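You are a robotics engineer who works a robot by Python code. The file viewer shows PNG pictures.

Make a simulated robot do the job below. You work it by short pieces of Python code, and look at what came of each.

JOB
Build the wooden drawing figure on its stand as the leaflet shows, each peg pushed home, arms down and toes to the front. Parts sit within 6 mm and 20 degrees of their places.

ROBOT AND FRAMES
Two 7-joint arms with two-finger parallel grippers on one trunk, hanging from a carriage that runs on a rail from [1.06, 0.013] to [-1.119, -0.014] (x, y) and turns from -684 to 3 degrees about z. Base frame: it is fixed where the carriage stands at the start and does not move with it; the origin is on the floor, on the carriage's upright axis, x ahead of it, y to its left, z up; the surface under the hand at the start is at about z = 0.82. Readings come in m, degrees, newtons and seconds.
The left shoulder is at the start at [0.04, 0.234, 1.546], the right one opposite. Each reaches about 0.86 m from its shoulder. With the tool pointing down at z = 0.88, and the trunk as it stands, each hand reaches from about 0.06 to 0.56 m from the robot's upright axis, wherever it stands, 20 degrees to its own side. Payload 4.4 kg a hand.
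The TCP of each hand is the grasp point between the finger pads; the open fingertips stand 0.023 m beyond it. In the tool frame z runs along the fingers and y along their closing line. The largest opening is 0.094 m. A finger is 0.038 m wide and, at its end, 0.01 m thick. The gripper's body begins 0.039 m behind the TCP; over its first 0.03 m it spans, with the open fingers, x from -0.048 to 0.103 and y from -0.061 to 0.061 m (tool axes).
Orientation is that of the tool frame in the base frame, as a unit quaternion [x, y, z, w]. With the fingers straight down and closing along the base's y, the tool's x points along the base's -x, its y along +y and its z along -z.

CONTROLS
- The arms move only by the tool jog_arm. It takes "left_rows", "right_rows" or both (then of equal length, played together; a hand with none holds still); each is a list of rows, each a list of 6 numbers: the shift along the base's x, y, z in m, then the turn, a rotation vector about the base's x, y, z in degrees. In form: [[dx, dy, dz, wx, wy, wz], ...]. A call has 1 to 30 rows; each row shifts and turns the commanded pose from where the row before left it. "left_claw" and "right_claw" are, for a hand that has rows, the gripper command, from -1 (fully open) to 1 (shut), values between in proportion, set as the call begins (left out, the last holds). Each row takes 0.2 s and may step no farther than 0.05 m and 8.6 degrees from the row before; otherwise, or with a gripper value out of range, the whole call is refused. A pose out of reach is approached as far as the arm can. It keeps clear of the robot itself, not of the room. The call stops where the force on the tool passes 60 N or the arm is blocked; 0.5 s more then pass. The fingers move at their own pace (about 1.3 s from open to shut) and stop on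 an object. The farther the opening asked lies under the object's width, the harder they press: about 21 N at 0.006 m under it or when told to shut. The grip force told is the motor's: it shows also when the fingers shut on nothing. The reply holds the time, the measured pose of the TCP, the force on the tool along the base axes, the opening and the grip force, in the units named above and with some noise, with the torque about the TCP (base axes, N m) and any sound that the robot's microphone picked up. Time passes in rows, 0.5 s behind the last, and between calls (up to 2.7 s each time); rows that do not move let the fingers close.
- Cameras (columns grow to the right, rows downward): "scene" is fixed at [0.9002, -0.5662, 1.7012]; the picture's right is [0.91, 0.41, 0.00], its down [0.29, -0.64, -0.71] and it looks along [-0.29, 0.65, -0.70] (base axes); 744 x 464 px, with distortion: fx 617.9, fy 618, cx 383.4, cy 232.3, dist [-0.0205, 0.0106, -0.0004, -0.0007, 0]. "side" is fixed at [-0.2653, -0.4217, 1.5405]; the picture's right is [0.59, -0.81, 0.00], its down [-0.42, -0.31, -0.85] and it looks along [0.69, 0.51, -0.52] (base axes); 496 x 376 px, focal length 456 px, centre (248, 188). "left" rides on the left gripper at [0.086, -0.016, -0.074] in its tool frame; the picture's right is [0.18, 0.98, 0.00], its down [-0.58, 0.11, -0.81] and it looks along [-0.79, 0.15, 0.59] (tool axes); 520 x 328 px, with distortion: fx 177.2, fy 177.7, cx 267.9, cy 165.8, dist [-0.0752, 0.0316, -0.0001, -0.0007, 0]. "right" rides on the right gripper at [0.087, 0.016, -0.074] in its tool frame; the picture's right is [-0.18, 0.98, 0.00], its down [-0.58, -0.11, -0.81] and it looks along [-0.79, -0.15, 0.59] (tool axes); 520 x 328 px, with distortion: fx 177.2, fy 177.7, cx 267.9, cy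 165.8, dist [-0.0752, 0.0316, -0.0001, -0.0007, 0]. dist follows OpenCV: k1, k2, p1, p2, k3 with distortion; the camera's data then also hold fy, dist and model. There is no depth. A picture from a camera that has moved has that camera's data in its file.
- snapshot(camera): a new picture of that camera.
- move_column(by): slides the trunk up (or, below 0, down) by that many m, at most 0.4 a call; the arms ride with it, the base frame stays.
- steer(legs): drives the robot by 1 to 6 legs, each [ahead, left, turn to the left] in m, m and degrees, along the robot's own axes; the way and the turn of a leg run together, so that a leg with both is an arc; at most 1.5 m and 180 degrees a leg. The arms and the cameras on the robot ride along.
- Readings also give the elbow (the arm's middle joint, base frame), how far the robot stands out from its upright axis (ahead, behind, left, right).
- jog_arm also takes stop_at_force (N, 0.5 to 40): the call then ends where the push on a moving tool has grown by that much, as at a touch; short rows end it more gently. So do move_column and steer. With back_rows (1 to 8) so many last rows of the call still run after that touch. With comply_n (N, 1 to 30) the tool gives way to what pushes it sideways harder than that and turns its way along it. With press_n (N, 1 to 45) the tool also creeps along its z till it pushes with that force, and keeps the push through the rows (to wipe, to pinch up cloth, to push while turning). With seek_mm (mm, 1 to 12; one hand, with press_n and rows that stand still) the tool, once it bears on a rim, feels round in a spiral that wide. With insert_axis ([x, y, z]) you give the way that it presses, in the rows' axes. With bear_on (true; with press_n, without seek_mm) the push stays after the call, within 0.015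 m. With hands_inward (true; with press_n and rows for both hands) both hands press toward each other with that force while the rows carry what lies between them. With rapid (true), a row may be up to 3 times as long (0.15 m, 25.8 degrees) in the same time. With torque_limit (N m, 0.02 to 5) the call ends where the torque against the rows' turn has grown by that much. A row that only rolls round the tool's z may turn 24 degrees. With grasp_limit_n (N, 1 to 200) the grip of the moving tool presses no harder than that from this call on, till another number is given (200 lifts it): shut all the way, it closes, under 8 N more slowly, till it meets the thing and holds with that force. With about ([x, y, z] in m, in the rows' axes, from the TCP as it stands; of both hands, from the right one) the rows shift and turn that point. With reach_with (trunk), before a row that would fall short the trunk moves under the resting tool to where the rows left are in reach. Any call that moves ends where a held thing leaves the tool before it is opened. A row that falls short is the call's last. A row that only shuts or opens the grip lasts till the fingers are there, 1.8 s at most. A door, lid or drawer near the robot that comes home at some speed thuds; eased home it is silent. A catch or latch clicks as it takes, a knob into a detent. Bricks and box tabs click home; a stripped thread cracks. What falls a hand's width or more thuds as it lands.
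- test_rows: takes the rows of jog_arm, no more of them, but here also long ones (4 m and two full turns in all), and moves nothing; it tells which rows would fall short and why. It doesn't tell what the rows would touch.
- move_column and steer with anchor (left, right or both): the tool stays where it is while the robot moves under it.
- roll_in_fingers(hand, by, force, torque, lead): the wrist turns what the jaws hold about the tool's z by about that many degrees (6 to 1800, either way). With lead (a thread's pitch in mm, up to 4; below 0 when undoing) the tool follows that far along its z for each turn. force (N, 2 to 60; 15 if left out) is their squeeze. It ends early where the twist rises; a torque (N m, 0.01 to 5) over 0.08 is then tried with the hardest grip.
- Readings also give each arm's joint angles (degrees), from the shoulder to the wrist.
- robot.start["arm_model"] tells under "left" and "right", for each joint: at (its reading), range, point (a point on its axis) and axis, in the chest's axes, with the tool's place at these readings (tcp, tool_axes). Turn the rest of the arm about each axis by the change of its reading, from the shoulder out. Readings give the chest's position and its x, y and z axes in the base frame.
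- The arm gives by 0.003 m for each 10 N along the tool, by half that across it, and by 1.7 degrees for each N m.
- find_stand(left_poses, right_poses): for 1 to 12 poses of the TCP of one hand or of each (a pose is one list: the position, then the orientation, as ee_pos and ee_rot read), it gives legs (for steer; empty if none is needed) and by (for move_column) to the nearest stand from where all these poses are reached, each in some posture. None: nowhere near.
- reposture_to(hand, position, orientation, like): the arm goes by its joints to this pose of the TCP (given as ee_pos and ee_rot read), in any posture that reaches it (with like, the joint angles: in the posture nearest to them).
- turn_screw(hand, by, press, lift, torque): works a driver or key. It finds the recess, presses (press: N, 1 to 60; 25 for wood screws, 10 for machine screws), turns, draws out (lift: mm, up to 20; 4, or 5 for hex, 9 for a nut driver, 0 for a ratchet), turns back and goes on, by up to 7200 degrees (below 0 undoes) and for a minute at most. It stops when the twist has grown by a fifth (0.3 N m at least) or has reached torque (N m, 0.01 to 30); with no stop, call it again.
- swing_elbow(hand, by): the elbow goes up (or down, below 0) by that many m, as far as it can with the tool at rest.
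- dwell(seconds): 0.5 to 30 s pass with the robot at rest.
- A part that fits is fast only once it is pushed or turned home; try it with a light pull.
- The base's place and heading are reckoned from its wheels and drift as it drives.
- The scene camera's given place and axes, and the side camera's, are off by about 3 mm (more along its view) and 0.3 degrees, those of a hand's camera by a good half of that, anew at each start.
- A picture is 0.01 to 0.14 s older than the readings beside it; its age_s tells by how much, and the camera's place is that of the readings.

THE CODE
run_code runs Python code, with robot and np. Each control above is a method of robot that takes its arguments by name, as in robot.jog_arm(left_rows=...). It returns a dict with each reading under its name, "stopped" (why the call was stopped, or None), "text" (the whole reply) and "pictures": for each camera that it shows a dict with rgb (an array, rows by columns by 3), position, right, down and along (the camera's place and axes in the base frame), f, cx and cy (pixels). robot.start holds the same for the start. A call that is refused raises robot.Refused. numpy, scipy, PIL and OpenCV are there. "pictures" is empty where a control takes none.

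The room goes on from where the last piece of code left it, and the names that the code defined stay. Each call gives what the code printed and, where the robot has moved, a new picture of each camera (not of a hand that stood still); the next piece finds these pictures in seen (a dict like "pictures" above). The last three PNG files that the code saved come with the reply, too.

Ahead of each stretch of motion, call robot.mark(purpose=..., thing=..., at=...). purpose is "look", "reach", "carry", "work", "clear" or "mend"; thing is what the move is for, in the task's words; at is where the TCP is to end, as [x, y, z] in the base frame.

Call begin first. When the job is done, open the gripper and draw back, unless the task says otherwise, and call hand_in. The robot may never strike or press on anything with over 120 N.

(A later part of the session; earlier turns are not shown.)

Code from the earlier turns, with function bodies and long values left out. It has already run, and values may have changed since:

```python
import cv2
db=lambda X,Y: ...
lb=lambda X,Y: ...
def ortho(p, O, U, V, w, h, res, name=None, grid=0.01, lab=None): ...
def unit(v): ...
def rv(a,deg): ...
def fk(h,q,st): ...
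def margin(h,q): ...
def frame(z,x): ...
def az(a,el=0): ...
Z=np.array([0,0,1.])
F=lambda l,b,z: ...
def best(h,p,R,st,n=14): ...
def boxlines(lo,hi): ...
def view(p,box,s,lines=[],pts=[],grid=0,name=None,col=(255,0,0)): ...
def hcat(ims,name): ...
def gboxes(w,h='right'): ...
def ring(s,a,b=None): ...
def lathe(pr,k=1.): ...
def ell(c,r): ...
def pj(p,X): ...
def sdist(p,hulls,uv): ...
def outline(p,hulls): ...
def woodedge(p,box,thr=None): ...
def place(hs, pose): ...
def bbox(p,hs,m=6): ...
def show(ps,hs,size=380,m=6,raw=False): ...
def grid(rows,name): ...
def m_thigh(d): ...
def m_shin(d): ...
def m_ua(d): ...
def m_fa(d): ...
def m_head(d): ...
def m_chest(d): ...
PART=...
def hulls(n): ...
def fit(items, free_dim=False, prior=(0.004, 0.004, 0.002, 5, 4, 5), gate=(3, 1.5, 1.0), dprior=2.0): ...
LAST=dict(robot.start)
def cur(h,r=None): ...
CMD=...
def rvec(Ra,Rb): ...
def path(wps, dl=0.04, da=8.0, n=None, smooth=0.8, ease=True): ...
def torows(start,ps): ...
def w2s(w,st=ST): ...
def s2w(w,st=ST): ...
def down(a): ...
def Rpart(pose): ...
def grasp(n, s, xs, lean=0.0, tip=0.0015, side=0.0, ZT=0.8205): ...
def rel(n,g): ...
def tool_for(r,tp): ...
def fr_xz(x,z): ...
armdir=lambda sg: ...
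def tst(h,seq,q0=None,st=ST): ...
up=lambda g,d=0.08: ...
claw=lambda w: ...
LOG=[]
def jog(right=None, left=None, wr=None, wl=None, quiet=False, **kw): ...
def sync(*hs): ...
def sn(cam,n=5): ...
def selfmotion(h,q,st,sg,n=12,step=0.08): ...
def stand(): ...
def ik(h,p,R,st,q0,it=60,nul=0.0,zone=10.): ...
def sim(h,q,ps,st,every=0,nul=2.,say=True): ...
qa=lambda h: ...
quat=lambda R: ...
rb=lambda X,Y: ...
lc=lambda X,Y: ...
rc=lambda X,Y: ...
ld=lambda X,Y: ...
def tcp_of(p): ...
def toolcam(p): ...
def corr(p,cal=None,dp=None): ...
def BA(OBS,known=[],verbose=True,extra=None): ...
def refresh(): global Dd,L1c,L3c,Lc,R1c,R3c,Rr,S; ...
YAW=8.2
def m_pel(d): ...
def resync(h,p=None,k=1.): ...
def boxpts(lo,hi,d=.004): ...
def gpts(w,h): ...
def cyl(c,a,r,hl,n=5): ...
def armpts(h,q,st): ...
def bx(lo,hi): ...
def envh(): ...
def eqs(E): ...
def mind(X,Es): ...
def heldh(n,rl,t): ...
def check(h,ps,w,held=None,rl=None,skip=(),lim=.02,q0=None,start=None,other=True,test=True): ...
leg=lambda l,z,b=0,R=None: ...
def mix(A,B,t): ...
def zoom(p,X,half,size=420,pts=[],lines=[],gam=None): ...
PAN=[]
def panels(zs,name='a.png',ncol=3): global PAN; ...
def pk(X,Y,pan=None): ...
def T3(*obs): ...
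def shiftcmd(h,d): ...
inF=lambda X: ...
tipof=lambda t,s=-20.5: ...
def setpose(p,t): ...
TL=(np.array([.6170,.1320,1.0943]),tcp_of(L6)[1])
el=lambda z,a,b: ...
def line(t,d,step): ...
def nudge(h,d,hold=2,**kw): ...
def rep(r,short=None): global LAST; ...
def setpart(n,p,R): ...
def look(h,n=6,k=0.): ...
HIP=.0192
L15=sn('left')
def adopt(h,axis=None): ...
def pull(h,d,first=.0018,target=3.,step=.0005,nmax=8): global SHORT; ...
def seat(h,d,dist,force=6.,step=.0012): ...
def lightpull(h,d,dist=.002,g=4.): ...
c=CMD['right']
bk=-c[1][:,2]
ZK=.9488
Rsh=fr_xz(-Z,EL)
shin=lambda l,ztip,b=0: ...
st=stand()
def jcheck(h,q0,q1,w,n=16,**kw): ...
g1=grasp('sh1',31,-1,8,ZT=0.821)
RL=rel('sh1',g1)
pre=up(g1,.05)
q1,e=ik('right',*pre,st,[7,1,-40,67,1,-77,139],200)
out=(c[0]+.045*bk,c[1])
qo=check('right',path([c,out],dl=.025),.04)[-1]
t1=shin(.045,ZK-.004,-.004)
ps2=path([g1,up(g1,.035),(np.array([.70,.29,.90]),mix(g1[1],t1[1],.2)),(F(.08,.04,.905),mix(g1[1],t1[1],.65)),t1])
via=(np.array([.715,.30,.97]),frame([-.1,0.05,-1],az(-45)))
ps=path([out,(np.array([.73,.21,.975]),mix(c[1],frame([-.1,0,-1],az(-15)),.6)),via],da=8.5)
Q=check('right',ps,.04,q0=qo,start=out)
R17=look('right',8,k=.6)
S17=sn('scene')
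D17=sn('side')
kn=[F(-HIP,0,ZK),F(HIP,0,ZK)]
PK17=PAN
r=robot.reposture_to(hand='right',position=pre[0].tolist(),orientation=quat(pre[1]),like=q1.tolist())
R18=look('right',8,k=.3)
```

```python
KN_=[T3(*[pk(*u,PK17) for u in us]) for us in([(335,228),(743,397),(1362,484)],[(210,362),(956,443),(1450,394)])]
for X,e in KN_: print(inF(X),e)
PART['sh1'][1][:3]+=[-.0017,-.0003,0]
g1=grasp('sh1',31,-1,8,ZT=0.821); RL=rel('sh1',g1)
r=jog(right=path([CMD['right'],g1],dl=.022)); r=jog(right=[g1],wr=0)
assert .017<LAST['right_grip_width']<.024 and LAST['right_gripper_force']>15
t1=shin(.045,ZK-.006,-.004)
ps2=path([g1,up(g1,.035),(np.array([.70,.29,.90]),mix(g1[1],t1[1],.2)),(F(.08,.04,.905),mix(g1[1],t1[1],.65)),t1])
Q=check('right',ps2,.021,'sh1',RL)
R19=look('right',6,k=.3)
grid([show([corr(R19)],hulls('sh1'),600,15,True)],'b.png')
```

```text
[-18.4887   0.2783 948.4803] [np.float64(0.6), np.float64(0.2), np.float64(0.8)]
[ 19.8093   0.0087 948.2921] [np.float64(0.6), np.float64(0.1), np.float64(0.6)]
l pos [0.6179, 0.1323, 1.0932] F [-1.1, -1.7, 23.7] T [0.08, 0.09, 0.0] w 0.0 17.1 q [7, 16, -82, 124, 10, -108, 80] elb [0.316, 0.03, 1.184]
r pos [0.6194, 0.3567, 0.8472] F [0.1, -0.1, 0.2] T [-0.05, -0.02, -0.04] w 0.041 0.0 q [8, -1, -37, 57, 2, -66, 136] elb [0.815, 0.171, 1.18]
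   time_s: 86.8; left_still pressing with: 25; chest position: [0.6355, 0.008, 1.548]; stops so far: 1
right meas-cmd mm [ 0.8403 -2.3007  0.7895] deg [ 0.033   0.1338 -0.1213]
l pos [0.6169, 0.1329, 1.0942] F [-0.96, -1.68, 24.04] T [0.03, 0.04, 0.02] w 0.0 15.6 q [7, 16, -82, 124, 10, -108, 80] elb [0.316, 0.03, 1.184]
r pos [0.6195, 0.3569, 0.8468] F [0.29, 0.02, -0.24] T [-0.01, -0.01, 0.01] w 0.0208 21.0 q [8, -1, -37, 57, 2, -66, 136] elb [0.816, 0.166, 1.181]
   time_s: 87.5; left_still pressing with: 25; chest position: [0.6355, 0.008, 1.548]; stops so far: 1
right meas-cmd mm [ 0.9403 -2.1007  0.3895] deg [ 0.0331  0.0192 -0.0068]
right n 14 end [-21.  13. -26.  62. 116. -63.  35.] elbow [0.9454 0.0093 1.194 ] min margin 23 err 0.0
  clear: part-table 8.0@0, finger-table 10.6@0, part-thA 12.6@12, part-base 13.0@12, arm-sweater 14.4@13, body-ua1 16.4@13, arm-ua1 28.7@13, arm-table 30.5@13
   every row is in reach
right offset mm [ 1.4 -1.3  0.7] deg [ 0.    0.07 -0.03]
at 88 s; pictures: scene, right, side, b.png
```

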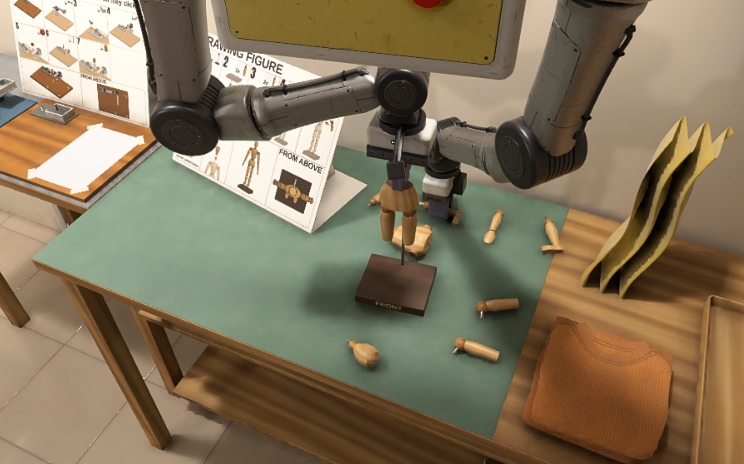

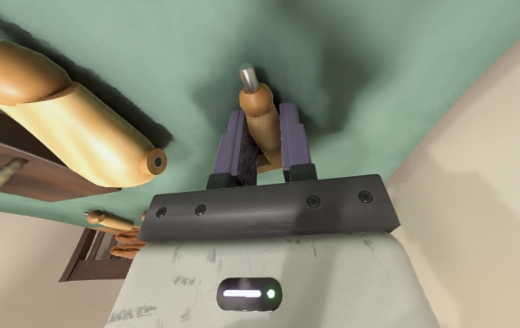

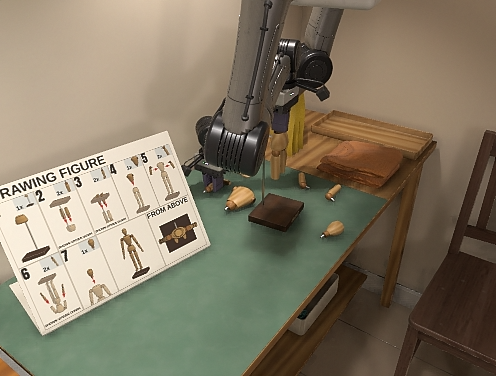

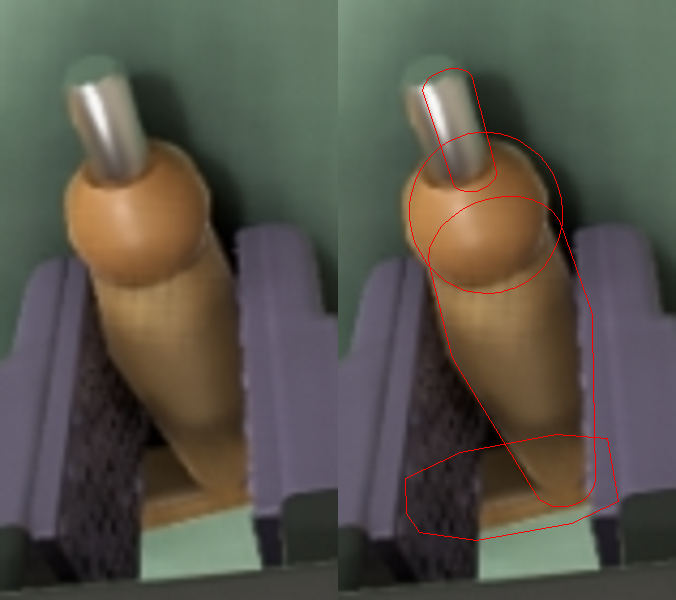

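```python
robot.mark(purpose='carry',thing='first shin',at=shin(-HIP,ZK-.005)[0].tolist())
r=jog(right=ps2)
def quad(k=.3):
    global Rx,Lx,Sx,Dx
    Rx=look('right',k=k);Lx=sn('left');Sx=sn('scene');Dx=sn('side');setpose(Lx,TL)
quad()
a=tipof(CMD['right'],-18.5); bl=tipof(CMD['right'],0); hs=heldh('sh1',RL,CMD['right'])
panels([zoom(Lx,a,15,pts=[a,bl]),zoom(Sx,a,15,pts=[a,bl]),zoom(Dx,a,15,pts=[a,bl]),zoom(Rx,a,42,pts=[a,bl]),zoom(Dx,tipof(CMD['right'],30),21,lines=outline(corr(Dx),hs)),zoom(Sx,tipof(CMD['right'],30),30,lines=outline(corr(Sx),hs))])
```

```text
l pos [0.6169, 0.1329, 1.0942] F [-1.0, -2.0, 24.5] T [0.01, 0.1, -0.02] w 0.0 16.7 q [7, 16, -82, 124, 10, -108, 80] elb [0.318, 0.028, 1.184]
r pos [0.6751, 0.1367, 0.8945] F [-0.5, 0.0, -1.8] T [0.01, -0.02, 0.01] w 0.0208 21.0 q [-21, 13, -26, 62, 117, -62, 34] elb [0.949, 0.012, 1.194]
   time_s: 90.7; left_still pressing with: 25; chest position: [0.6354, 0.008, 1.5484]; stops so far: 1
right meas-cmd mm [-0.7141  1.4468 -1.3912] deg [-0.1399  0.2049  0.0155]
right offset mm [-0.8  1.8 -0.4] deg [-0.09  0.18 -0.01]
at 91 s; pictures: scene, right, side, a.png
```

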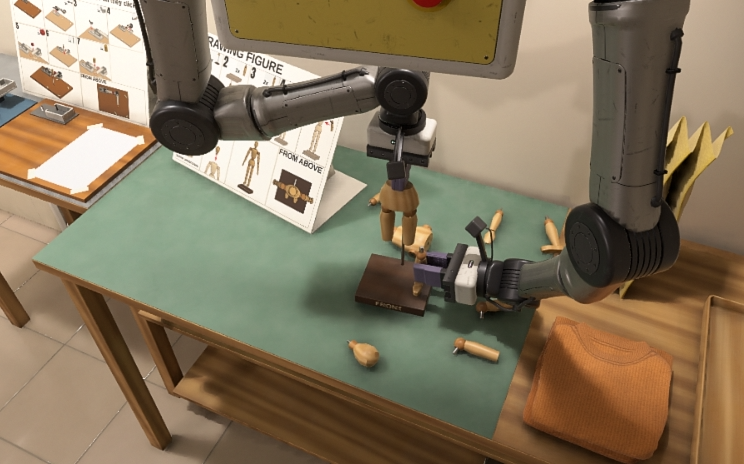

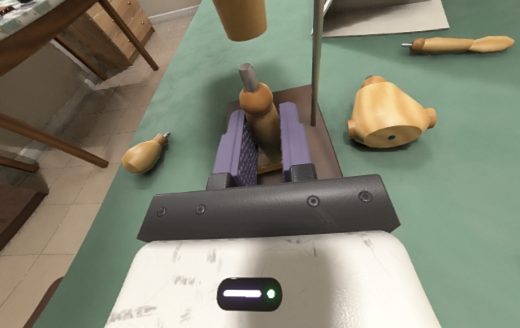

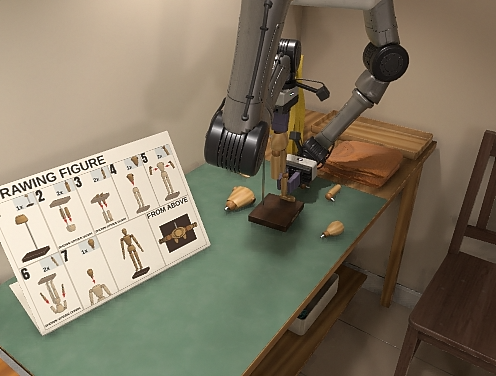

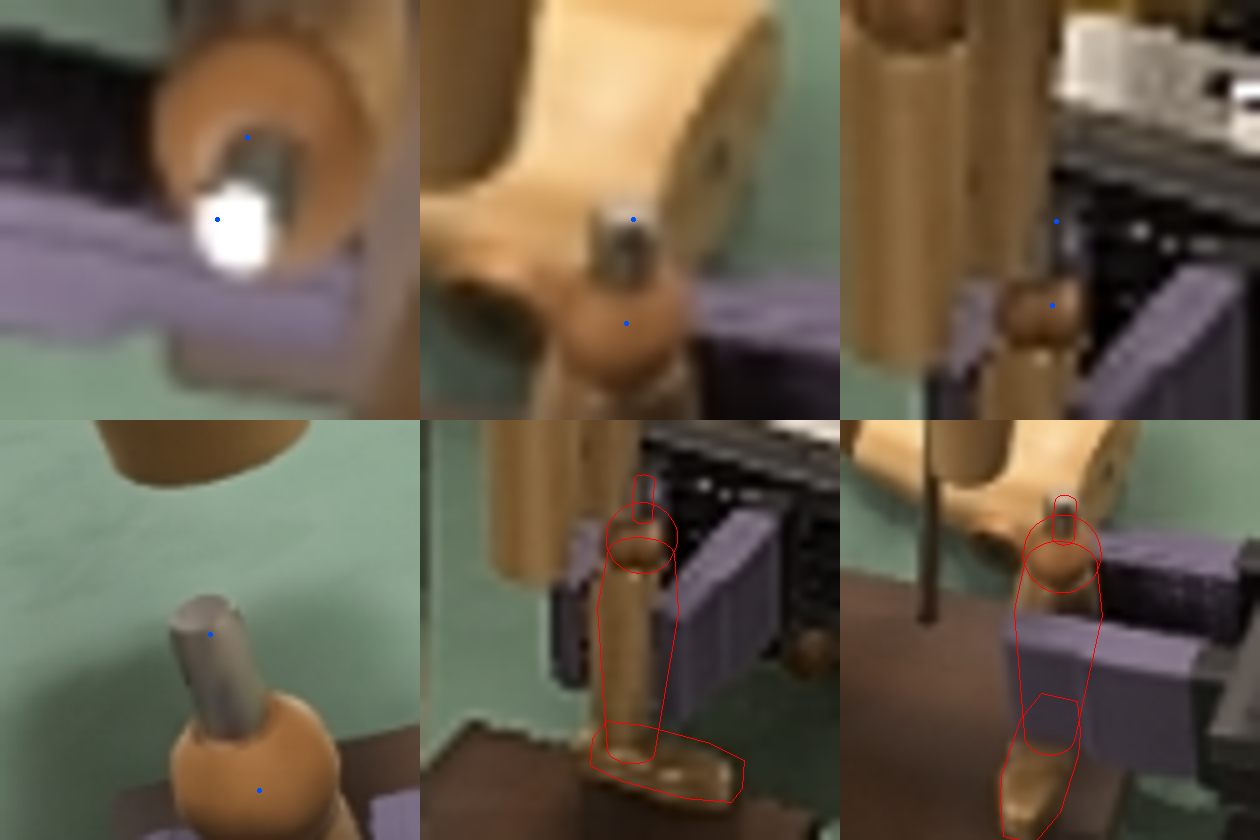

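```python
X,e=T3(pk(236,228),pk(627,216),pk(203,614)); print(inF(X),e,inF(a))
B,e=T3(pk(262,150),pk(622,325),pk(1041,311),pk(254,770)); print(inF(B),e,inF(bl))
K0=F(-.0187,.0001,.9485); K1=F(.0197,0,.9484)
c=CMD['right']; t=(c[0]+K0-.0045*Z-X,c[1]); TIP=c[1].T@(X-c[0]); BALL=c[1].T@(B-c[0])
r=jog(right=path([c,t],dl=.025))
quad(0); a=t[0]+t[1]@TIP; bl=t[0]+t[1]@BALL
circ=lambda C,r,n=Z:np.vstack([cyl(C,n,r,0,1)]*2)[:29]
panels([zoom(p,K0,hw,pts=[a,bl,K0],lines=[circ(K0,.0102)]) for p,hw in((Lx,21),(Sx,15),(Dx,15),(Rx,42))],ncol=2)
```

```text
[ 43.5966  -3.6749 944.2437] [np.float64(0.4), np.float64(0.6), np.float64(0.3)] [ 44.8812  -3.4136 943.2088]
[ 43.2864  -2.8987 924.7419] [np.float64(0.4), np.float64(1.2), np.float64(1.2), np.float64(1.3)] [ 44.8624  -3.4197 924.7088]
l pos [0.6169, 0.1329, 1.0942] F [-1.9, -1.3, 24.3] T [0.1, 0.05, 0.02] w 0.0 16.9 q [7, 16, -82, 124, 10, -108, 80] elb [0.318, 0.028, 1.184]
r pos [0.6141, 0.1309, 0.8957] F [0.3, 0.4, -1.1] T [-0.03, -0.01, 0.02] w 0.0208 20.8 q [-19, 8, -30, 61, 116, -57, 35] elb [0.911, 0.012, 1.186]
   time_s: 91.9; left_still pressing with: 25; chest position: [0.6355, 0.008, 1.5484]; stops so far: 1
right meas-cmd mm [0.7306 0.2557 0.1585] deg [-0.0258 -0.1703  0.1047]
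right offset mm [0.6 0.5 0.4] deg [-0.02 -0.11  0.07]
at 92 s; pictures: scene, right, side, a.png
```

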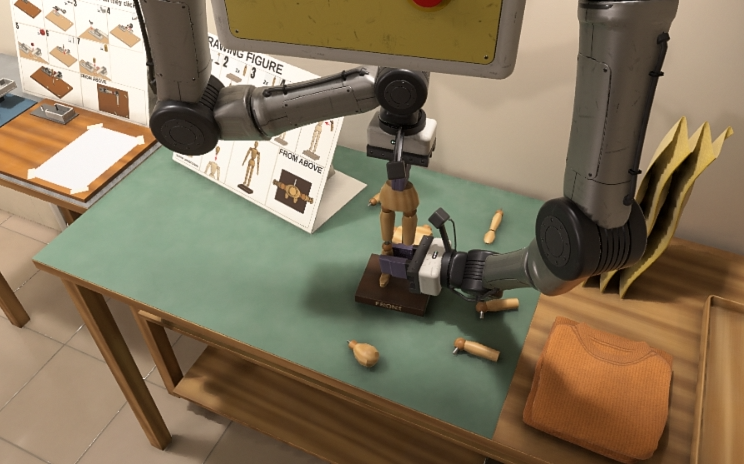

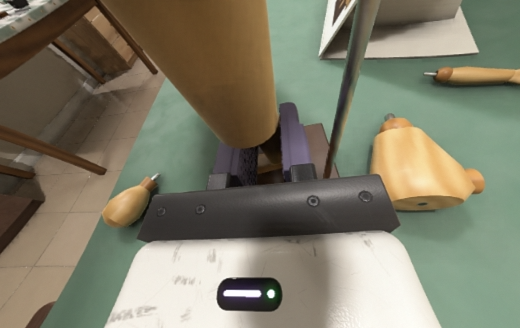

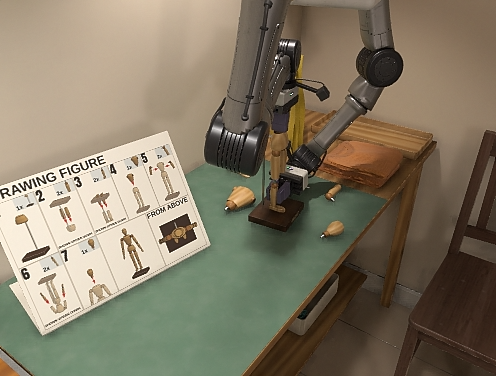

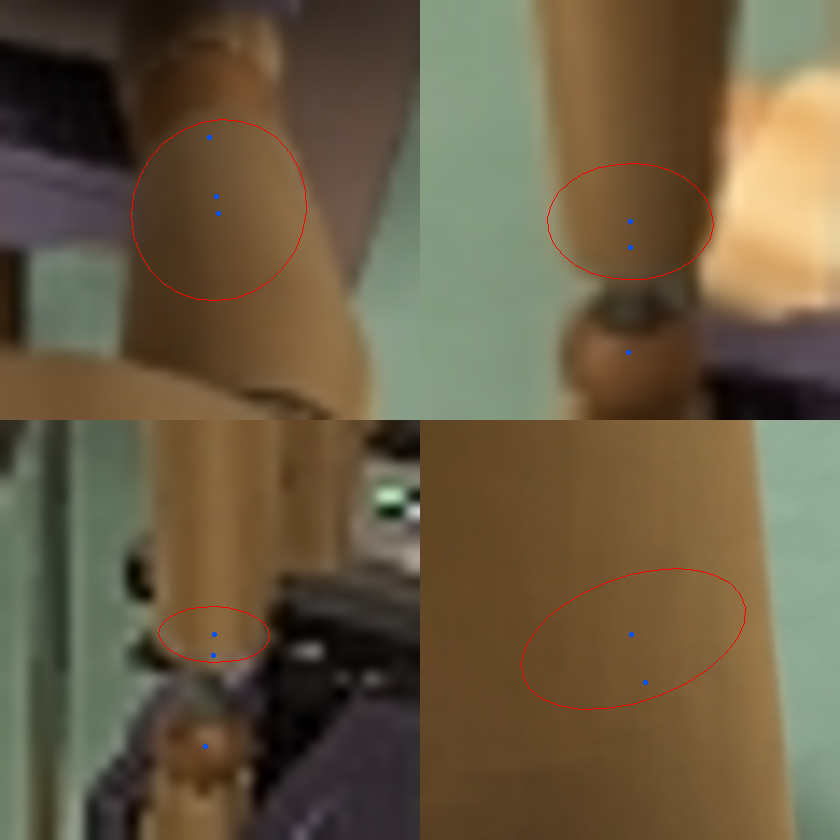

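```python
robot.mark(purpose='work',thing='first shin, peg into the knee',at=(CMD['right'][0]+.015*Z).tolist())
r=seat('right',Z,.019)
if 'snap' in r['text'] and 'pop' not in r['text']:
    robot.mark(purpose='work',thing='first shin, light pull',at=(CMD['right'][0]-.002*Z).tolist())
    print(lightpull('right',-Z))
quad(0)
panels([zoom(p,F(0,0,.93),hw,size=600) for p,hw in((Sx,40),(Dx,30))],ncol=2)
```

```text
l pos [0.6169, 0.1329, 1.0942] F [-1.0, -1.2, 24.2] T [0.03, 0.08, 0.02] w 0.0 16.8 q [7, 16, -82, 124, 10, -108, 80] elb [0.314, 0.028, 1.184]
r pos [0.6136, 0.1299, 0.9104] F [1.5, 0.1, -0.5] T [-0.2, -0.07, -0.01] w 0.0208 21.2 q [-21, 10, -31, 66, 114, -55, 38] elb [0.924, 0.006, 1.189]
   time_s: 95.4; left_still pressing with: 25; chest position: [0.6356, 0.008, 1.5485]; heard: snap; stops so far: 1; stopped in row 15 (right hand): the force on the tool changed by as much as was asked; the commanded pose now lies on the row's line, as far along as the tool got
right meas-cmd mm [ 0.2306 -0.7443 -4.1415] deg [-0.2454 -0.3401 -0.1548]
  went 15.2 mm
l pos [0.6169, 0.1329, 1.0942] F [-1.17, -1.38, 24.02] T [0.09, 0.11, 0.03] w 0.0 16.1 q [7, 16, -82, 124, 10, -108, 80] elb [0.314, 0.028, 1.184]
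r pos [0.6136, 0.1299, 0.9104] F [0.96, -0.35, -0.35] T [-0.07, 0.0, -0.01] w 0.0214 5.7 q [-21, 10, -31, 66, 114, -55, 38] elb [0.924, 0.006, 1.189]
   time_s: 95.9; left_still pressing with: 25; chest position: [0.6355, 0.008, 1.5485]; stops so far: 1
right meas-cmd mm [ 0.2306 -0.7443 -0.3554] deg [ 0.2333 -0.1608 -0.1208]
l pos [0.6169, 0.1329, 1.0942] F [-1.3, -1.4, 24.2] T [0.03, 0.09, 0.0] w 0.0 16.9 q [7, 16, -82, 124, 10, -108, 80] elb [0.313, 0.033, 1.181]
r pos [0.6128, 0.13, 0.909] F [0.0, -0.1, 1.3] T [0.03, 0.0, 0.0] w 0.0215 3.9 q [-20, 9, -30, 65, 115, -56, 37] elb [0.92, 0.004, 1.187]
   time_s: 97.1; left_still pressing with: 25; chest position: [0.6355, 0.008, 1.5484]; heard: pop; stops so far: 1
right meas-cmd mm [-0.5694 -0.6443  0.2446] deg [ 0.3026  0.0035 -0.0341]
False
right offset mm [-0.4  0.3  0.3] deg [ 0.28 -0.01 -0.04]
at 97 s; pictures: scene, right, side, a.png
```

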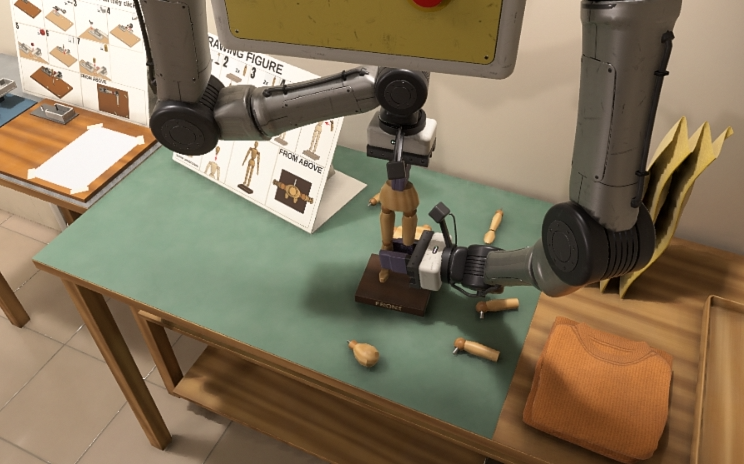

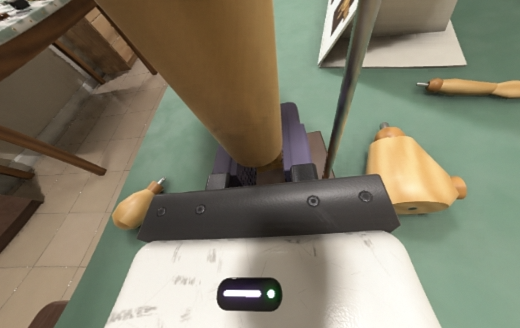

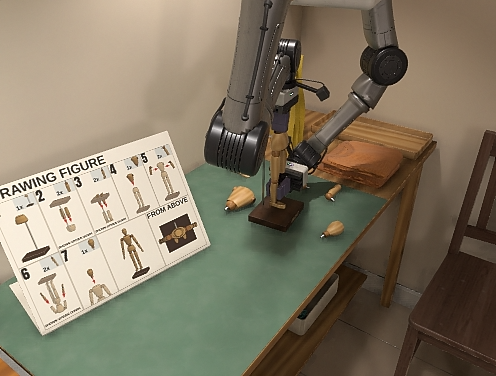

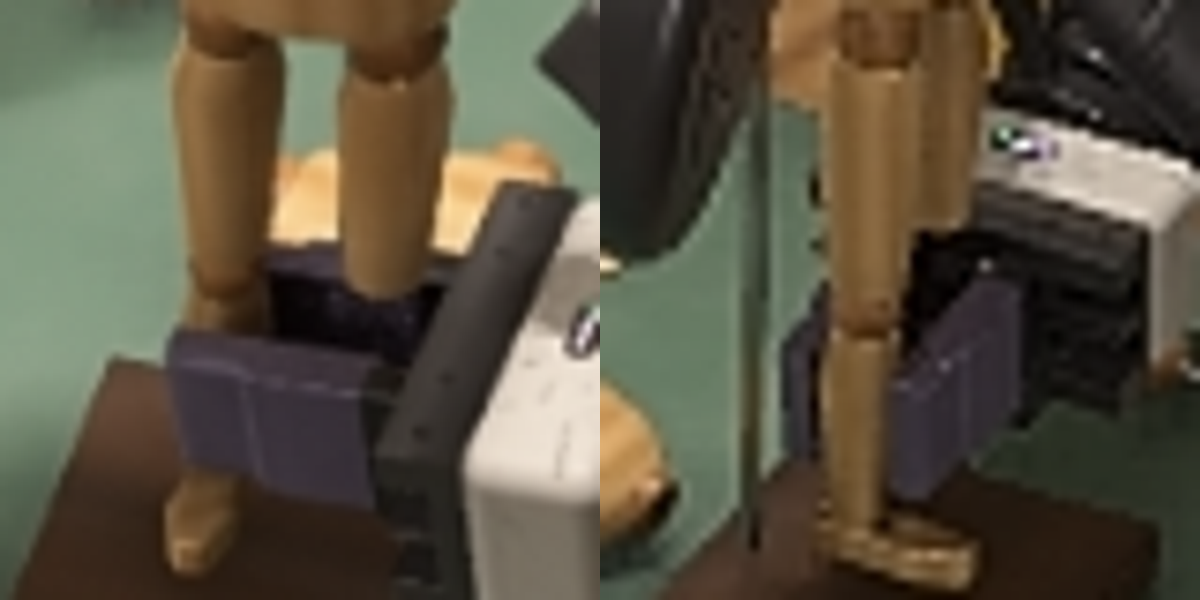

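```python
def shift(pa,pb,X,hw):
    c=np.round(pj(corr(pa),np.array([X]))[0]).astype(int); g=lambda p:p['f32'].mean(2).astype('f4')
    A=g(pa)[c[1]-hw[1]:c[1]+hw[1]+1,c[0]-hw[0]:c[0]+hw[0]+1]; Bm=g(pb); best=(-2,)
    for dx in np.arange(-3,3.01,.1):
        for dy in np.arange(-3,3.01,.1):
            M=np.array([[1,0,c[0]-hw[0]+dx],[0,1,c[1]-hw[1]+dy]],'f4'); Bq=cv2.warpAffine(Bm,M,A.shape[::-1],flags=cv2.INTER_CUBIC|cv2.WARP_INVERSE_MAP)
            s=np.corrcoef(A.ravel(),Bq.ravel())[0,1]
            if s>best[0]: best=(round(float(s),4),round(float(dx),1),round(float(dy),1))
    return best
print('scene hip',shift(S17,Sx,F(-HIP,-.01,1.014),(7,4)),'far',shift(S17,Sx,F(HIP,-.01,1.014),(7,4)))
print('side hip',shift(D17,Dx,F(-HIP-.01,-.003,1.014),(4,3)))
print('left',shift(L15,Lx,F(-HIP-.012,0,.995),(7,7)))
panels([zoom(p,F(-.01,0,.985),hw,size=400) for p,hw in((S17,25),(Sx,25),(D17,20),(Dx,20),(L15,25),(Lx,25))],ncol=2)
```

```text
scene hip (0.9777, 0.1, 0.5) far (0.9904, -0.1, 0.0)
side hip (0.8103, 0.0, 0.4)
left (0.9845, 0.0, -0.6)
at 97 s; pictures: a.png
```

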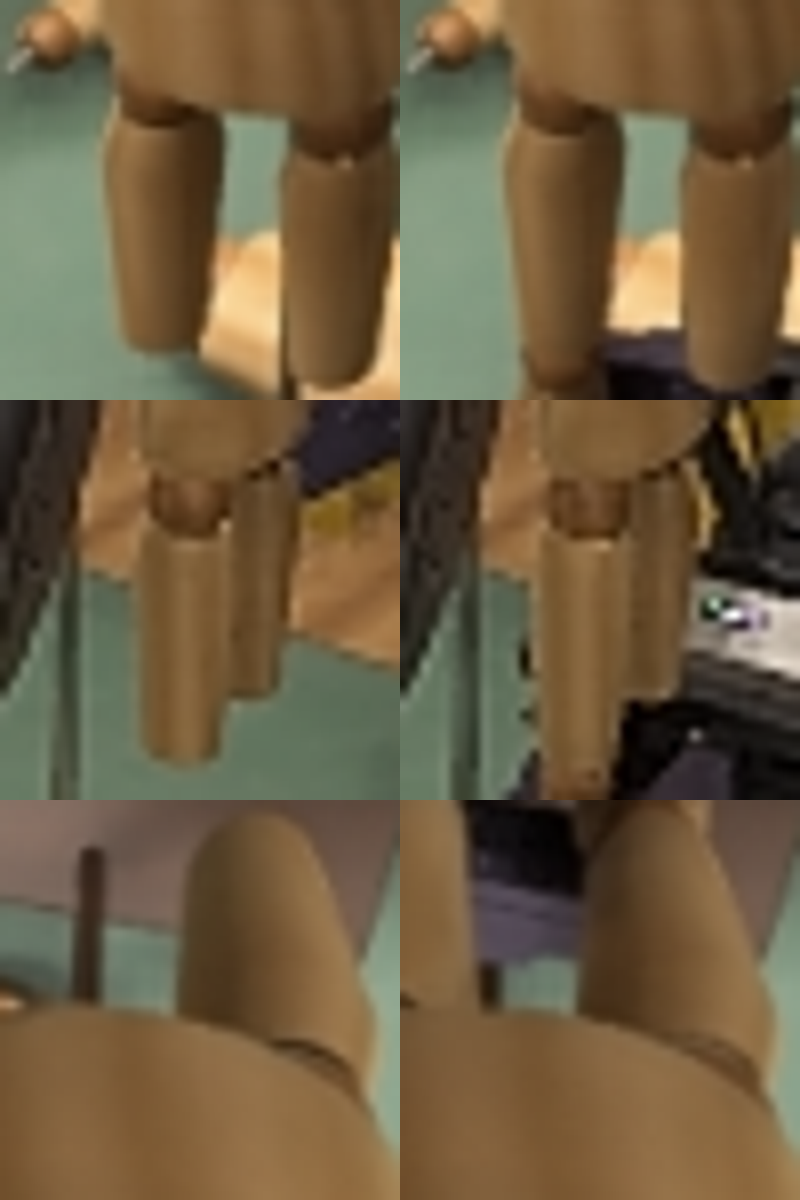

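```python
robot.mark(purpose='mend',thing='first leg, hip peg drawn out and pressed home again',at=(CMD['right'][0]+.0015*Z).tolist())
c=CMD['right']
r=jog(right=[c,c]+line(c,-.006*Z,.003)+[(c[0]-.006*Z,c[1])],grasp_limit_n=15)
r=seat('right',Z,.011,force=5.5)
quad(0)
print('scene hip',shift(S17,Sx,F(-HIP,-.01,1.014),(7,4)),'left',shift(L15,Lx,F(-HIP-.012,0,.995),(7,7)))
panels([zoom(p,F(0,0,.94),hw,size=600) for p,hw in((Sx,45),(Dx,35))],ncol=2)
```

```text
l pos [0.6169, 0.1329, 1.0942] F [0.3, -1.2, 24.0] T [0.03, 0.08, -0.03] w 0.0 16.9 q [7, 16, -82, 124, 10, -108, 80] elb [0.316, 0.032, 1.184]
r pos [0.6122, 0.1297, 0.9018] F [-0.3, 0.7, -0.6] T [-0.02, 0.03, 0.0] w 0.0209 12.0 q [-20, 8, -30, 63, 115, -56, 36] elb [0.914, 0.011, 1.185]
   time_s: 98.6; left_still pressing with: 25; chest position: [0.6355, 0.008, 1.5484]; stops so far: 1
right meas-cmd mm [-1.1694 -0.9443 -0.9554] deg [ 0.3026  0.0035 -0.0341]
l pos [0.6169, 0.1329, 1.0942] F [-0.9, -2.3, 24.0] T [0.06, 0.09, 0.03] w 0.0 16.8 q [7, 16, -82, 124, 10, -108, 80] elb [0.316, 0.032, 1.184]
r pos [0.615, 0.1291, 0.9109] F [0.3, -1.0, -1.5] T [-0.04, -0.01, 0.03] w 0.0209 10.9 q [-21, 9, -30, 66, 114, -56, 38] elb [0.922, 0.004, 1.188]
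   time_s: 101.0; left_still pressing with: 25; chest position: [0.6355, 0.008, 1.5485]; heard: snap; stops so far: 1; stopped in row 10 (right hand): the force on the tool changed by as much as was asked; the commanded pose now lies on the row's line, as far along as the tool got
right meas-cmd mm [ 1.6306 -1.5443 -2.8554] deg [ 0.2333 -0.1608 -0.1208]
  went 8.0 mm
right offset mm [ 1.1 -0.3  0. ] deg [ 0.27 -0.08 -0.09]
scene hip (0.9965, 0.0, 0.0) left (0.9976, 0.1, -0.1)
at 101 s; pictures: scene, side, a.png
```

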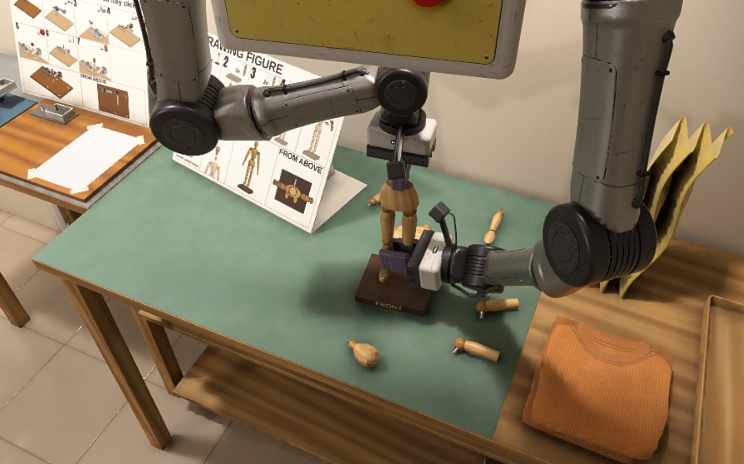

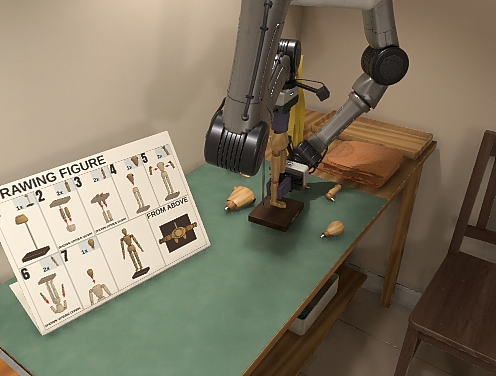

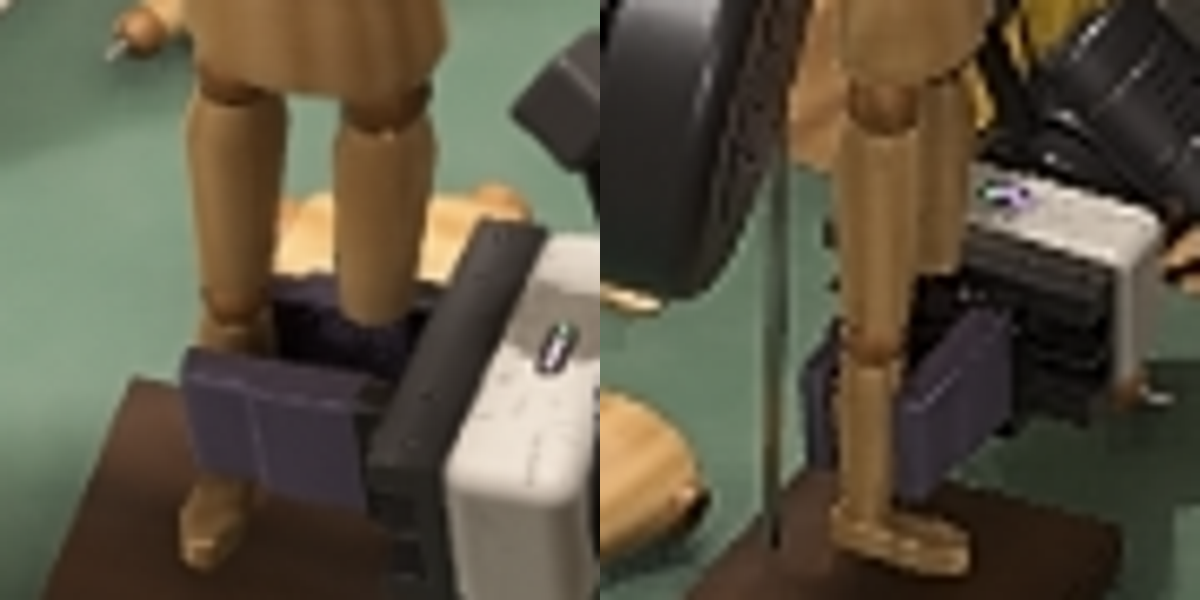

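```python
def lightpull(h,d,dist=.0016,g=1.5):
    r=jog(**{h:[CMD[h]]*3},grasp_limit_n=g)
    if r[h+'_gripper_force']>g+1.5: print('grip not eased'); return None
    ps=line(CMD[h],unit(d)*dist,.0008); r=jog(**{h:ps+ps[-1:]*2}); return 'pop' not in r['text']
robot.mark(purpose='work',thing='first shin, light pull',at=(CMD['right'][0]-.002*Z).tolist())
print(lightpull('right',-Z))
setpart('sh1',K0-.0085*Z,Rsh)
PART['sh2'][1][:3]+=-.0012*az(-61.8)
g2=grasp('sh2',29,-1,8,ZT=0.821)
c=CMD['right']; out=(c[0]+.085*az(YAW-4)-.002*Z,c[1])
ps=path([c,out,(F(.125,.08,.925),mix(c[1],g1[1],.6)),(np.array([.81,.32,.92]),mix(g1[1],g2[1],.4)),up(g2,.04)],da=8.5,dl=.035)
Q=check('right',ps,.037); print(np.round(Q[::2]))
Q=check('right',path([ps[-1],g2]),.037,q0=Q[-1],start=ps[-1])
```

```text
l pos [0.6169, 0.133, 1.0942] F [-0.93, -0.66, 23.99] T [0.04, 0.11, 0.02] w 0.0 15.8 q [7, 16, -82, 124, 10, -108, 80] elb [0.314, 0.032, 1.185]
r pos [0.6149, 0.1293, 0.9109] F [0.24, -2.0, -0.95] T [0.05, 0.03, 0.08] w 0.022 2.4 q [-20, 9, -30, 66, 114, -56, 38] elb [0.922, 0.004, 1.188]
   time_s: 101.9; left_still pressing with: 25; chest position: [0.6355, 0.0078, 1.5484]; stops so far: 1
right meas-cmd mm [ 1.5306 -1.3443  0.125 ] deg [0.2913 0.0031 0.1275]
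l pos [0.6169, 0.133, 1.0942] F [-0.91, -1.6, 24.04] T [0.02, 0.08, 0.03] w 0.0 16.4 q [7, 16, -82, 124, 10, -108, 80] elb [0.317, 0.03, 1.185]
r pos [0.613, 0.1298, 0.9091] F [0.19, -0.87, 2.06] T [-0.01, 0.06, 0.03] w 0.0219 0.8 q [-20, 9, -30, 65, 115, -56, 37] elb [0.917, 0.004, 1.189]
   time_s: 103.1; left_still pressing with: 25; chest position: [0.6355, 0.008, 1.5484]; stops so far: 1
right meas-cmd mm [-0.3694 -0.8443 -0.075 ] deg [0.2888 0.0783 0.1307]
True
right n 20 end [ -7.  10.  -4.  79.   9. -75. 167.] elbow [0.9174 0.1    1.1777] min margin 5 err 0.0
  clear: body-wall 3.4@19, finger-sh1 7.2@0, finger-rod 7.6@0, body-thA 12.1@0, arm-sweater 12.6@2, finger-thA 15.9@0, body-pel 18.2@0, arm-ua1 27.4@0, arm-bag 33.9@17, arm-table 41.9@1
   every row is in reach
[[-21.  11. -30.  66. 115. -57.  37.]
 [-23.  16. -27.  68. 117. -60.  38.]
 [-23.  23. -31.  80. 106. -44.  54.]
 [-19.  31. -40.  91.  78. -32.  89.]
 [-19.  29. -37.  98.  45. -43. 119.]
 [-18.  27. -31.  99.  29. -56. 134.]
 [-16.  24. -28.  98.  20. -68. 145.]
 [-12.  21. -25.  94.  14. -76. 154.]
 [-10.  18. -19.  88.  14. -76. 162.]
 [ -7.  12.  -8.  81.  11. -75. 167.]]
right n 2 end [ -4.   7.  -2.  68.   7. -68. 164.] elbow [0.8974 0.1152 1.1753] min margin 7 err 0.0
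  clear: finger-table 1.4@1, body-wall 3.4@0, finger-sh2 7.6@1, arm-bag 40.1@1
at 103 s; pictures: scene, side
```

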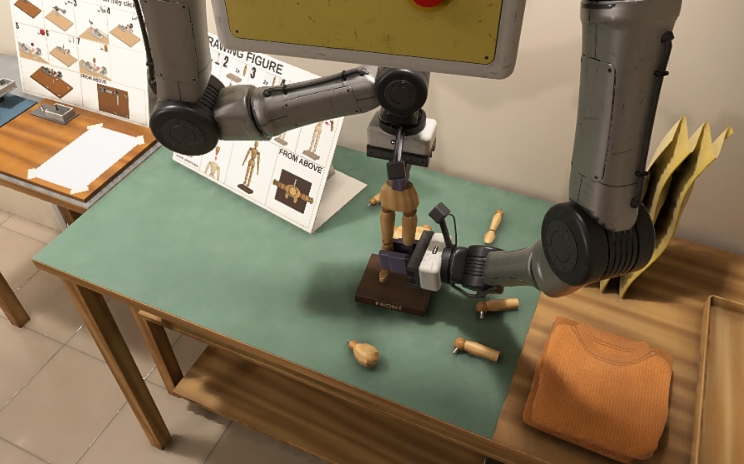

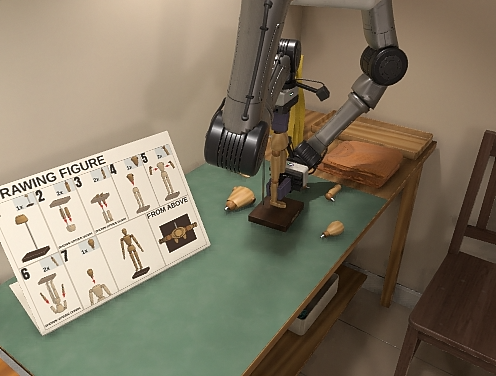

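```python
g2=grasp('sh2',31,-1,6,ZT=0.821)
pre=(g2[0]+[.002,-.012,.045],g2[1])
robot.mark(purpose='clear',thing='first shin',at=out[0].tolist())
r=jog(right=[c],wr=.037)
if LAST['right_grip_width']<.034: r=jog(right=[c],grasp_limit_n=200)
assert LAST['right_grip_width']>.034
ps=path([c,out,(F(.125,.08,.925),mix(c[1],g1[1],.6)),(np.array([.80,.31,.92]),mix(g1[1],g2[1],.4)),pre],da=8.5,dl=.035)
Q=check('right',ps,.037)
Q=check('right',path([ps[-1],g2]),.037,q0=Q[-1],start=ps[-1])
robot.mark(purpose='reach',thing='second shin',at=g2[0].tolist())
r=jog(right=ps,grasp_limit_n=200)
quad()
R20=Rx
grid([show([corr(Rx)],hulls('sh2'),600,15,True)+show([corr(Sx)],hulls('sh1')+hulls('thB'),600,8,True)],'b.png')
```

```text
l pos [0.6169, 0.133, 1.0942] F [-0.99, -1.26, 24.06] T [0.04, 0.07, 0.01] w 0.0 16.8 q [7, 16, -82, 124, 10, -108, 80] elb [0.317, 0.031, 1.184]
r pos [0.6129, 0.1302, 0.9089] F [0.02, -0.21, 0.27] T [-0.01, -0.04, 0.02] w 0.0372 0.0 q [-20, 9, -30, 65, 115, -56, 37] elb [0.917, 0.004, 1.189]
   time_s: 103.7; left_still pressing with: 25; chest position: [0.6355, 0.008, 1.5484]; stops so far: 1
right meas-cmd mm [-0.4694 -0.4443 -0.275 ] deg [0.2854 0.1646 0.1279]
right n 19 end [-10.  10.  -3.  83.   9. -74. 167.] elbow [0.9225 0.0792 1.1791] min margin 5 err 0.0
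  clear: finger-sh1 7.2@0, finger-rod 7.8@0, body-thA 12.5@0, arm-sweater 13.8@2, finger-thA 15.9@0, body-pel 18.7@0, arm-ua1 27.6@0, arm-bag 36.2@17, arm-table 41.8@1
   every row is in reach
right n 2 end [ -5.   7.  -2.  69.   7. -66. 163.] elbow [0.9    0.1081 1.1754] min margin 7 err 0.0
  clear: finger-table 1.5@1, finger-sh2 6.6@1, body-wall 8.6@1, arm-bag 36.6@1
l pos [0.617, 0.133, 1.0942] F [-0.4, -2.1, 24.3] T [0.05, 0.07, -0.03] w 0.0 16.7 q [7, 16, -82, 124, 10, -108, 80] elb [0.317, 0.031, 1.184]
r pos [0.8536, 0.3693, 0.8893] F [0.0, 0.2, 0.1] T [-0.03, 0.01, 0.03] w 0.0372 0.1 q [-9, -1, 10, 83, 0, -75, 154] elb [0.865, 0.067, 1.175]
   time_s: 107.9; left_still pressing with: 25; chest position: [0.6355, 0.008, 1.5484]; stops so far: 1
right meas-cmd mm [ 1.3118 -0.2665 -1.5106] deg [-0.2388 -0.0591  0.0214]
right offset mm [ 1.3 -0.5 -0.5] deg [-0.2  -0.04  0.05]
at 108 s; pictures: scene, right, side, b.png
```

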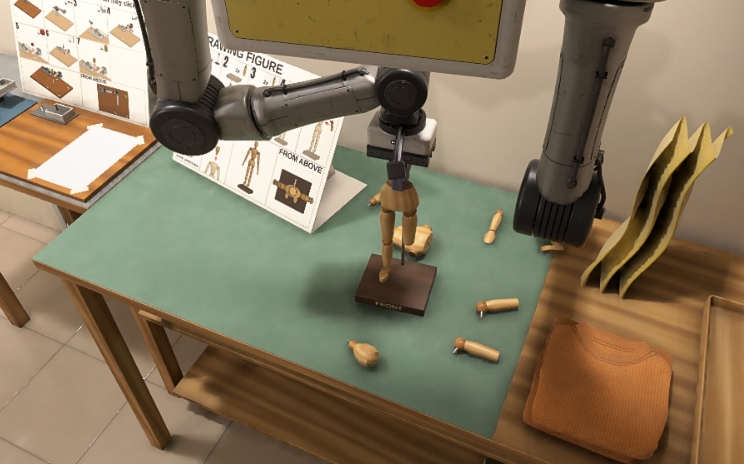

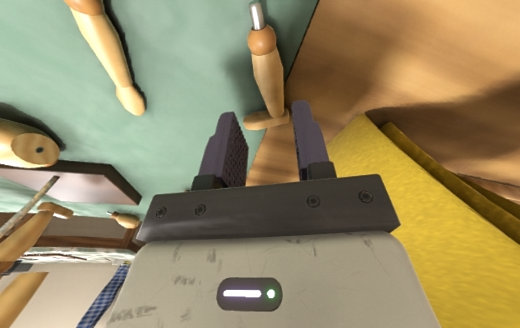

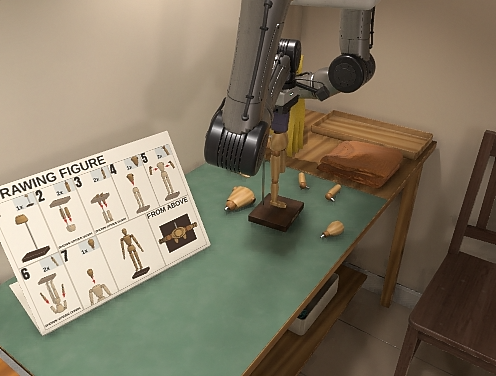

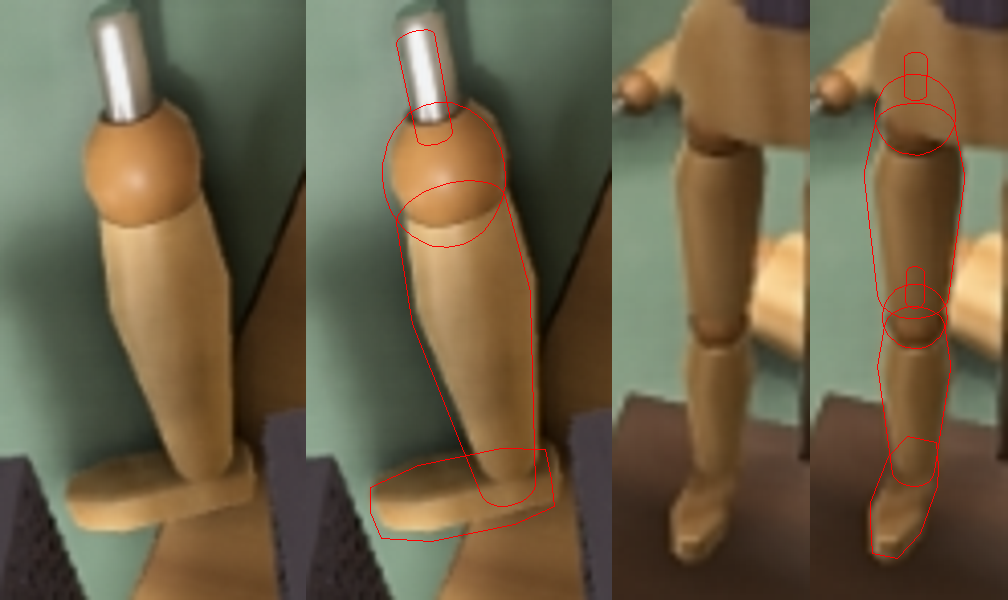

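```python
PART['sh2'][1][:3]+=-.001*az(-61.8)+.0006*az(28)
g2=grasp('sh2',32,-1,6,ZT=0.821); RL=rel('sh2',g2)
r=jog(right=path([CMD['right'],up(g2,.02),g2],dl=.02)); assert not r['stopped']
r=jog(right=[g2],wr=0)
assert .017<LAST['right_grip_width']<.024 and LAST['right_gripper_force']>15
t1=shin(.042,ZK-.006,-.002)
ps2=path([g2,(g2[0]+[-.003,-.008,.035],g2[1]),(np.array([.78,.30,.915]),mix(g2[1],g1[1],.7)),(F(.09,.05,.915),mix(g1[1],t1[1],.6)),t1],da=8.5)
Q=check('right',ps2,.021,'sh2',RL); print(np.round(Q[::2]))
```

```text
l pos [0.617, 0.133, 1.0942] F [0.6, -1.5, 25.0] T [0.02, 0.1, 0.04] w 0.0 16.7 q [7, 16, -82, 124, 10, -108, 80] elb [0.317, 0.031, 1.184]
r pos [0.8516, 0.3825, 0.8456] F [0.1, 0.1, -0.1] T [-0.01, 0.0, -0.03] w 0.0372 0.1 q [-4, 0, 10, 69, 0, -66, 154] elb [0.858, 0.104, 1.172]
   time_s: 109.2; left_still pressing with: 25; chest position: [0.6355, 0.0081, 1.5485]; stops so far: 1
right meas-cmd mm [ 0.7841  0.6469 -0.2106] deg [ 0.0164 -0.0771  0.1797]
l pos [0.617, 0.133, 1.0942] F [-0.75, -1.43, 23.89] T [0.04, 0.09, 0.03] w 0.0 15.8 q [7, 16, -82, 124, 10, -108, 80] elb [0.317, 0.031, 1.184]
r pos [0.8523, 0.3826, 0.8451] F [0.2, 0.06, 0.08] T [-0.02, -0.01, 0.0] w 0.0208 21.0 q [-4, 0, 10, 69, 0, -66, 154] elb [0.859, 0.103, 1.172]
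   time_s: 109.9; left_still pressing with: 25; chest position: [0.6355, 0.008, 1.5484]; stops so far: 1
right meas-cmd mm [ 1.4841  0.7469 -0.7106] deg [ 0.0164 -0.0771  0.1797]
right n 18 end [-22.   5. -12.  59. 104. -72.  36.] elbow [ 0.9054 -0.005   1.1904] min margin 18 err 0.0
  clear: part-table 9.0@0, part-thA 10.1@17, body-wall 10.6@0, finger-table 10.9@0, body-ua1 11.9@17, part-base 13.3@17, arm-sweater 16.8@16, arm-ua1 22.6@17, arm-table 22.8@17, arm-bag 43.4@0
   every row is in reach
[[ -6.  -1.  10.  75.  -0. -70. 154.]
 [-12.  -0.   5.  85.  -0. -75. 146.]
 [-15.   1.  -3.  91.  -1. -76. 137.]
 [-19.   4.  -9.  95.   1. -76. 129.]
 [-24.   6. -10.  98.  16. -67. 119.]
 [-27.   9. -12.  96.  35. -58. 106.]
 [-28.  12. -16.  91.  59. -52.  86.]
 [-27.  11. -15.  81.  84. -55.  61.]
 [-23.   6. -13.  64. 101. -68.  40.]]
at 110 s; pictures: scene, right, side
```

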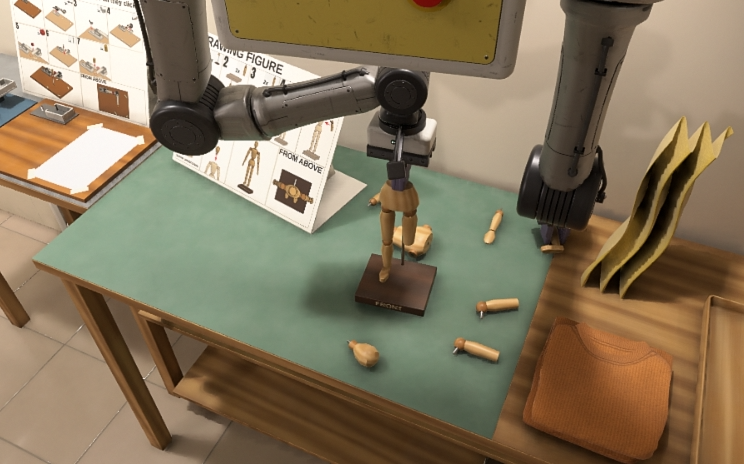

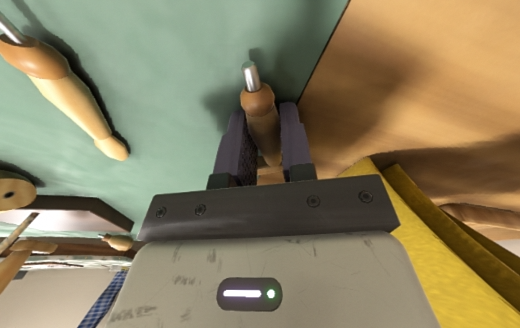

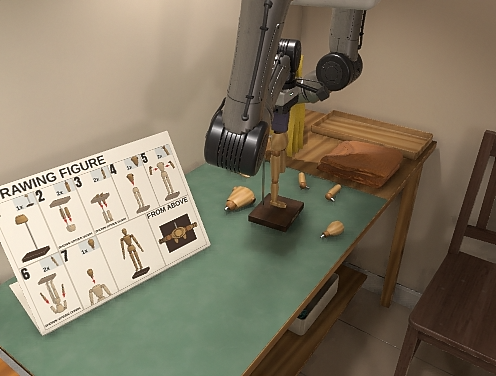

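```python
robot.mark(purpose='carry',thing='second shin',at=shin(HIP,ZK-.005)[0].tolist())
r=jog(right=ps2)
quad()
a=tipof(CMD['right'],-19); bl=tipof(CMD['right'],0); hs=heldh('sh2',RL,CMD['right'])
panels([zoom(Lx,a,15,pts=[a,bl]),zoom(Sx,a,15,pts=[a,bl]),zoom(Dx,a,15,pts=[a,bl]),zoom(Rx,a,42,pts=[a,bl],lines=[circ(K1,.0102)]),zoom(Dx,tipof(CMD['right'],30),21,lines=outline(corr(Dx),hs)),zoom(Sx,tipof(CMD['right'],30),30,lines=outline(corr(Sx),hs))])
```

```text
l pos [0.617, 0.133, 1.0942] F [-0.7, -1.9, 23.4] T [0.03, 0.12, 0.03] w 0.0 16.6 q [7, 16, -82, 124, 10, -108, 80] elb [0.317, 0.031, 1.184]
r pos [0.6722, 0.1366, 0.8938] F [-0.1, -0.8, 0.0] T [0.01, 0.01, -0.01] w 0.0208 20.6 q [-22, 5, -12, 60, 104, -72, 35] elb [0.908, -0.005, 1.19]
   time_s: 114.0; left_still pressing with: 25; chest position: [0.6355, 0.008, 1.5483]; stops so far: 1
right meas-cmd mm [ 0.8651 -0.1149 -0.4348] deg [ 0.3531 -0.0723 -0.0418]
right offset mm [ 0.8  0.1 -0.1] deg [ 0.35 -0.07 -0.12]
at 114 s; pictures: scene, right, side, a.png
```

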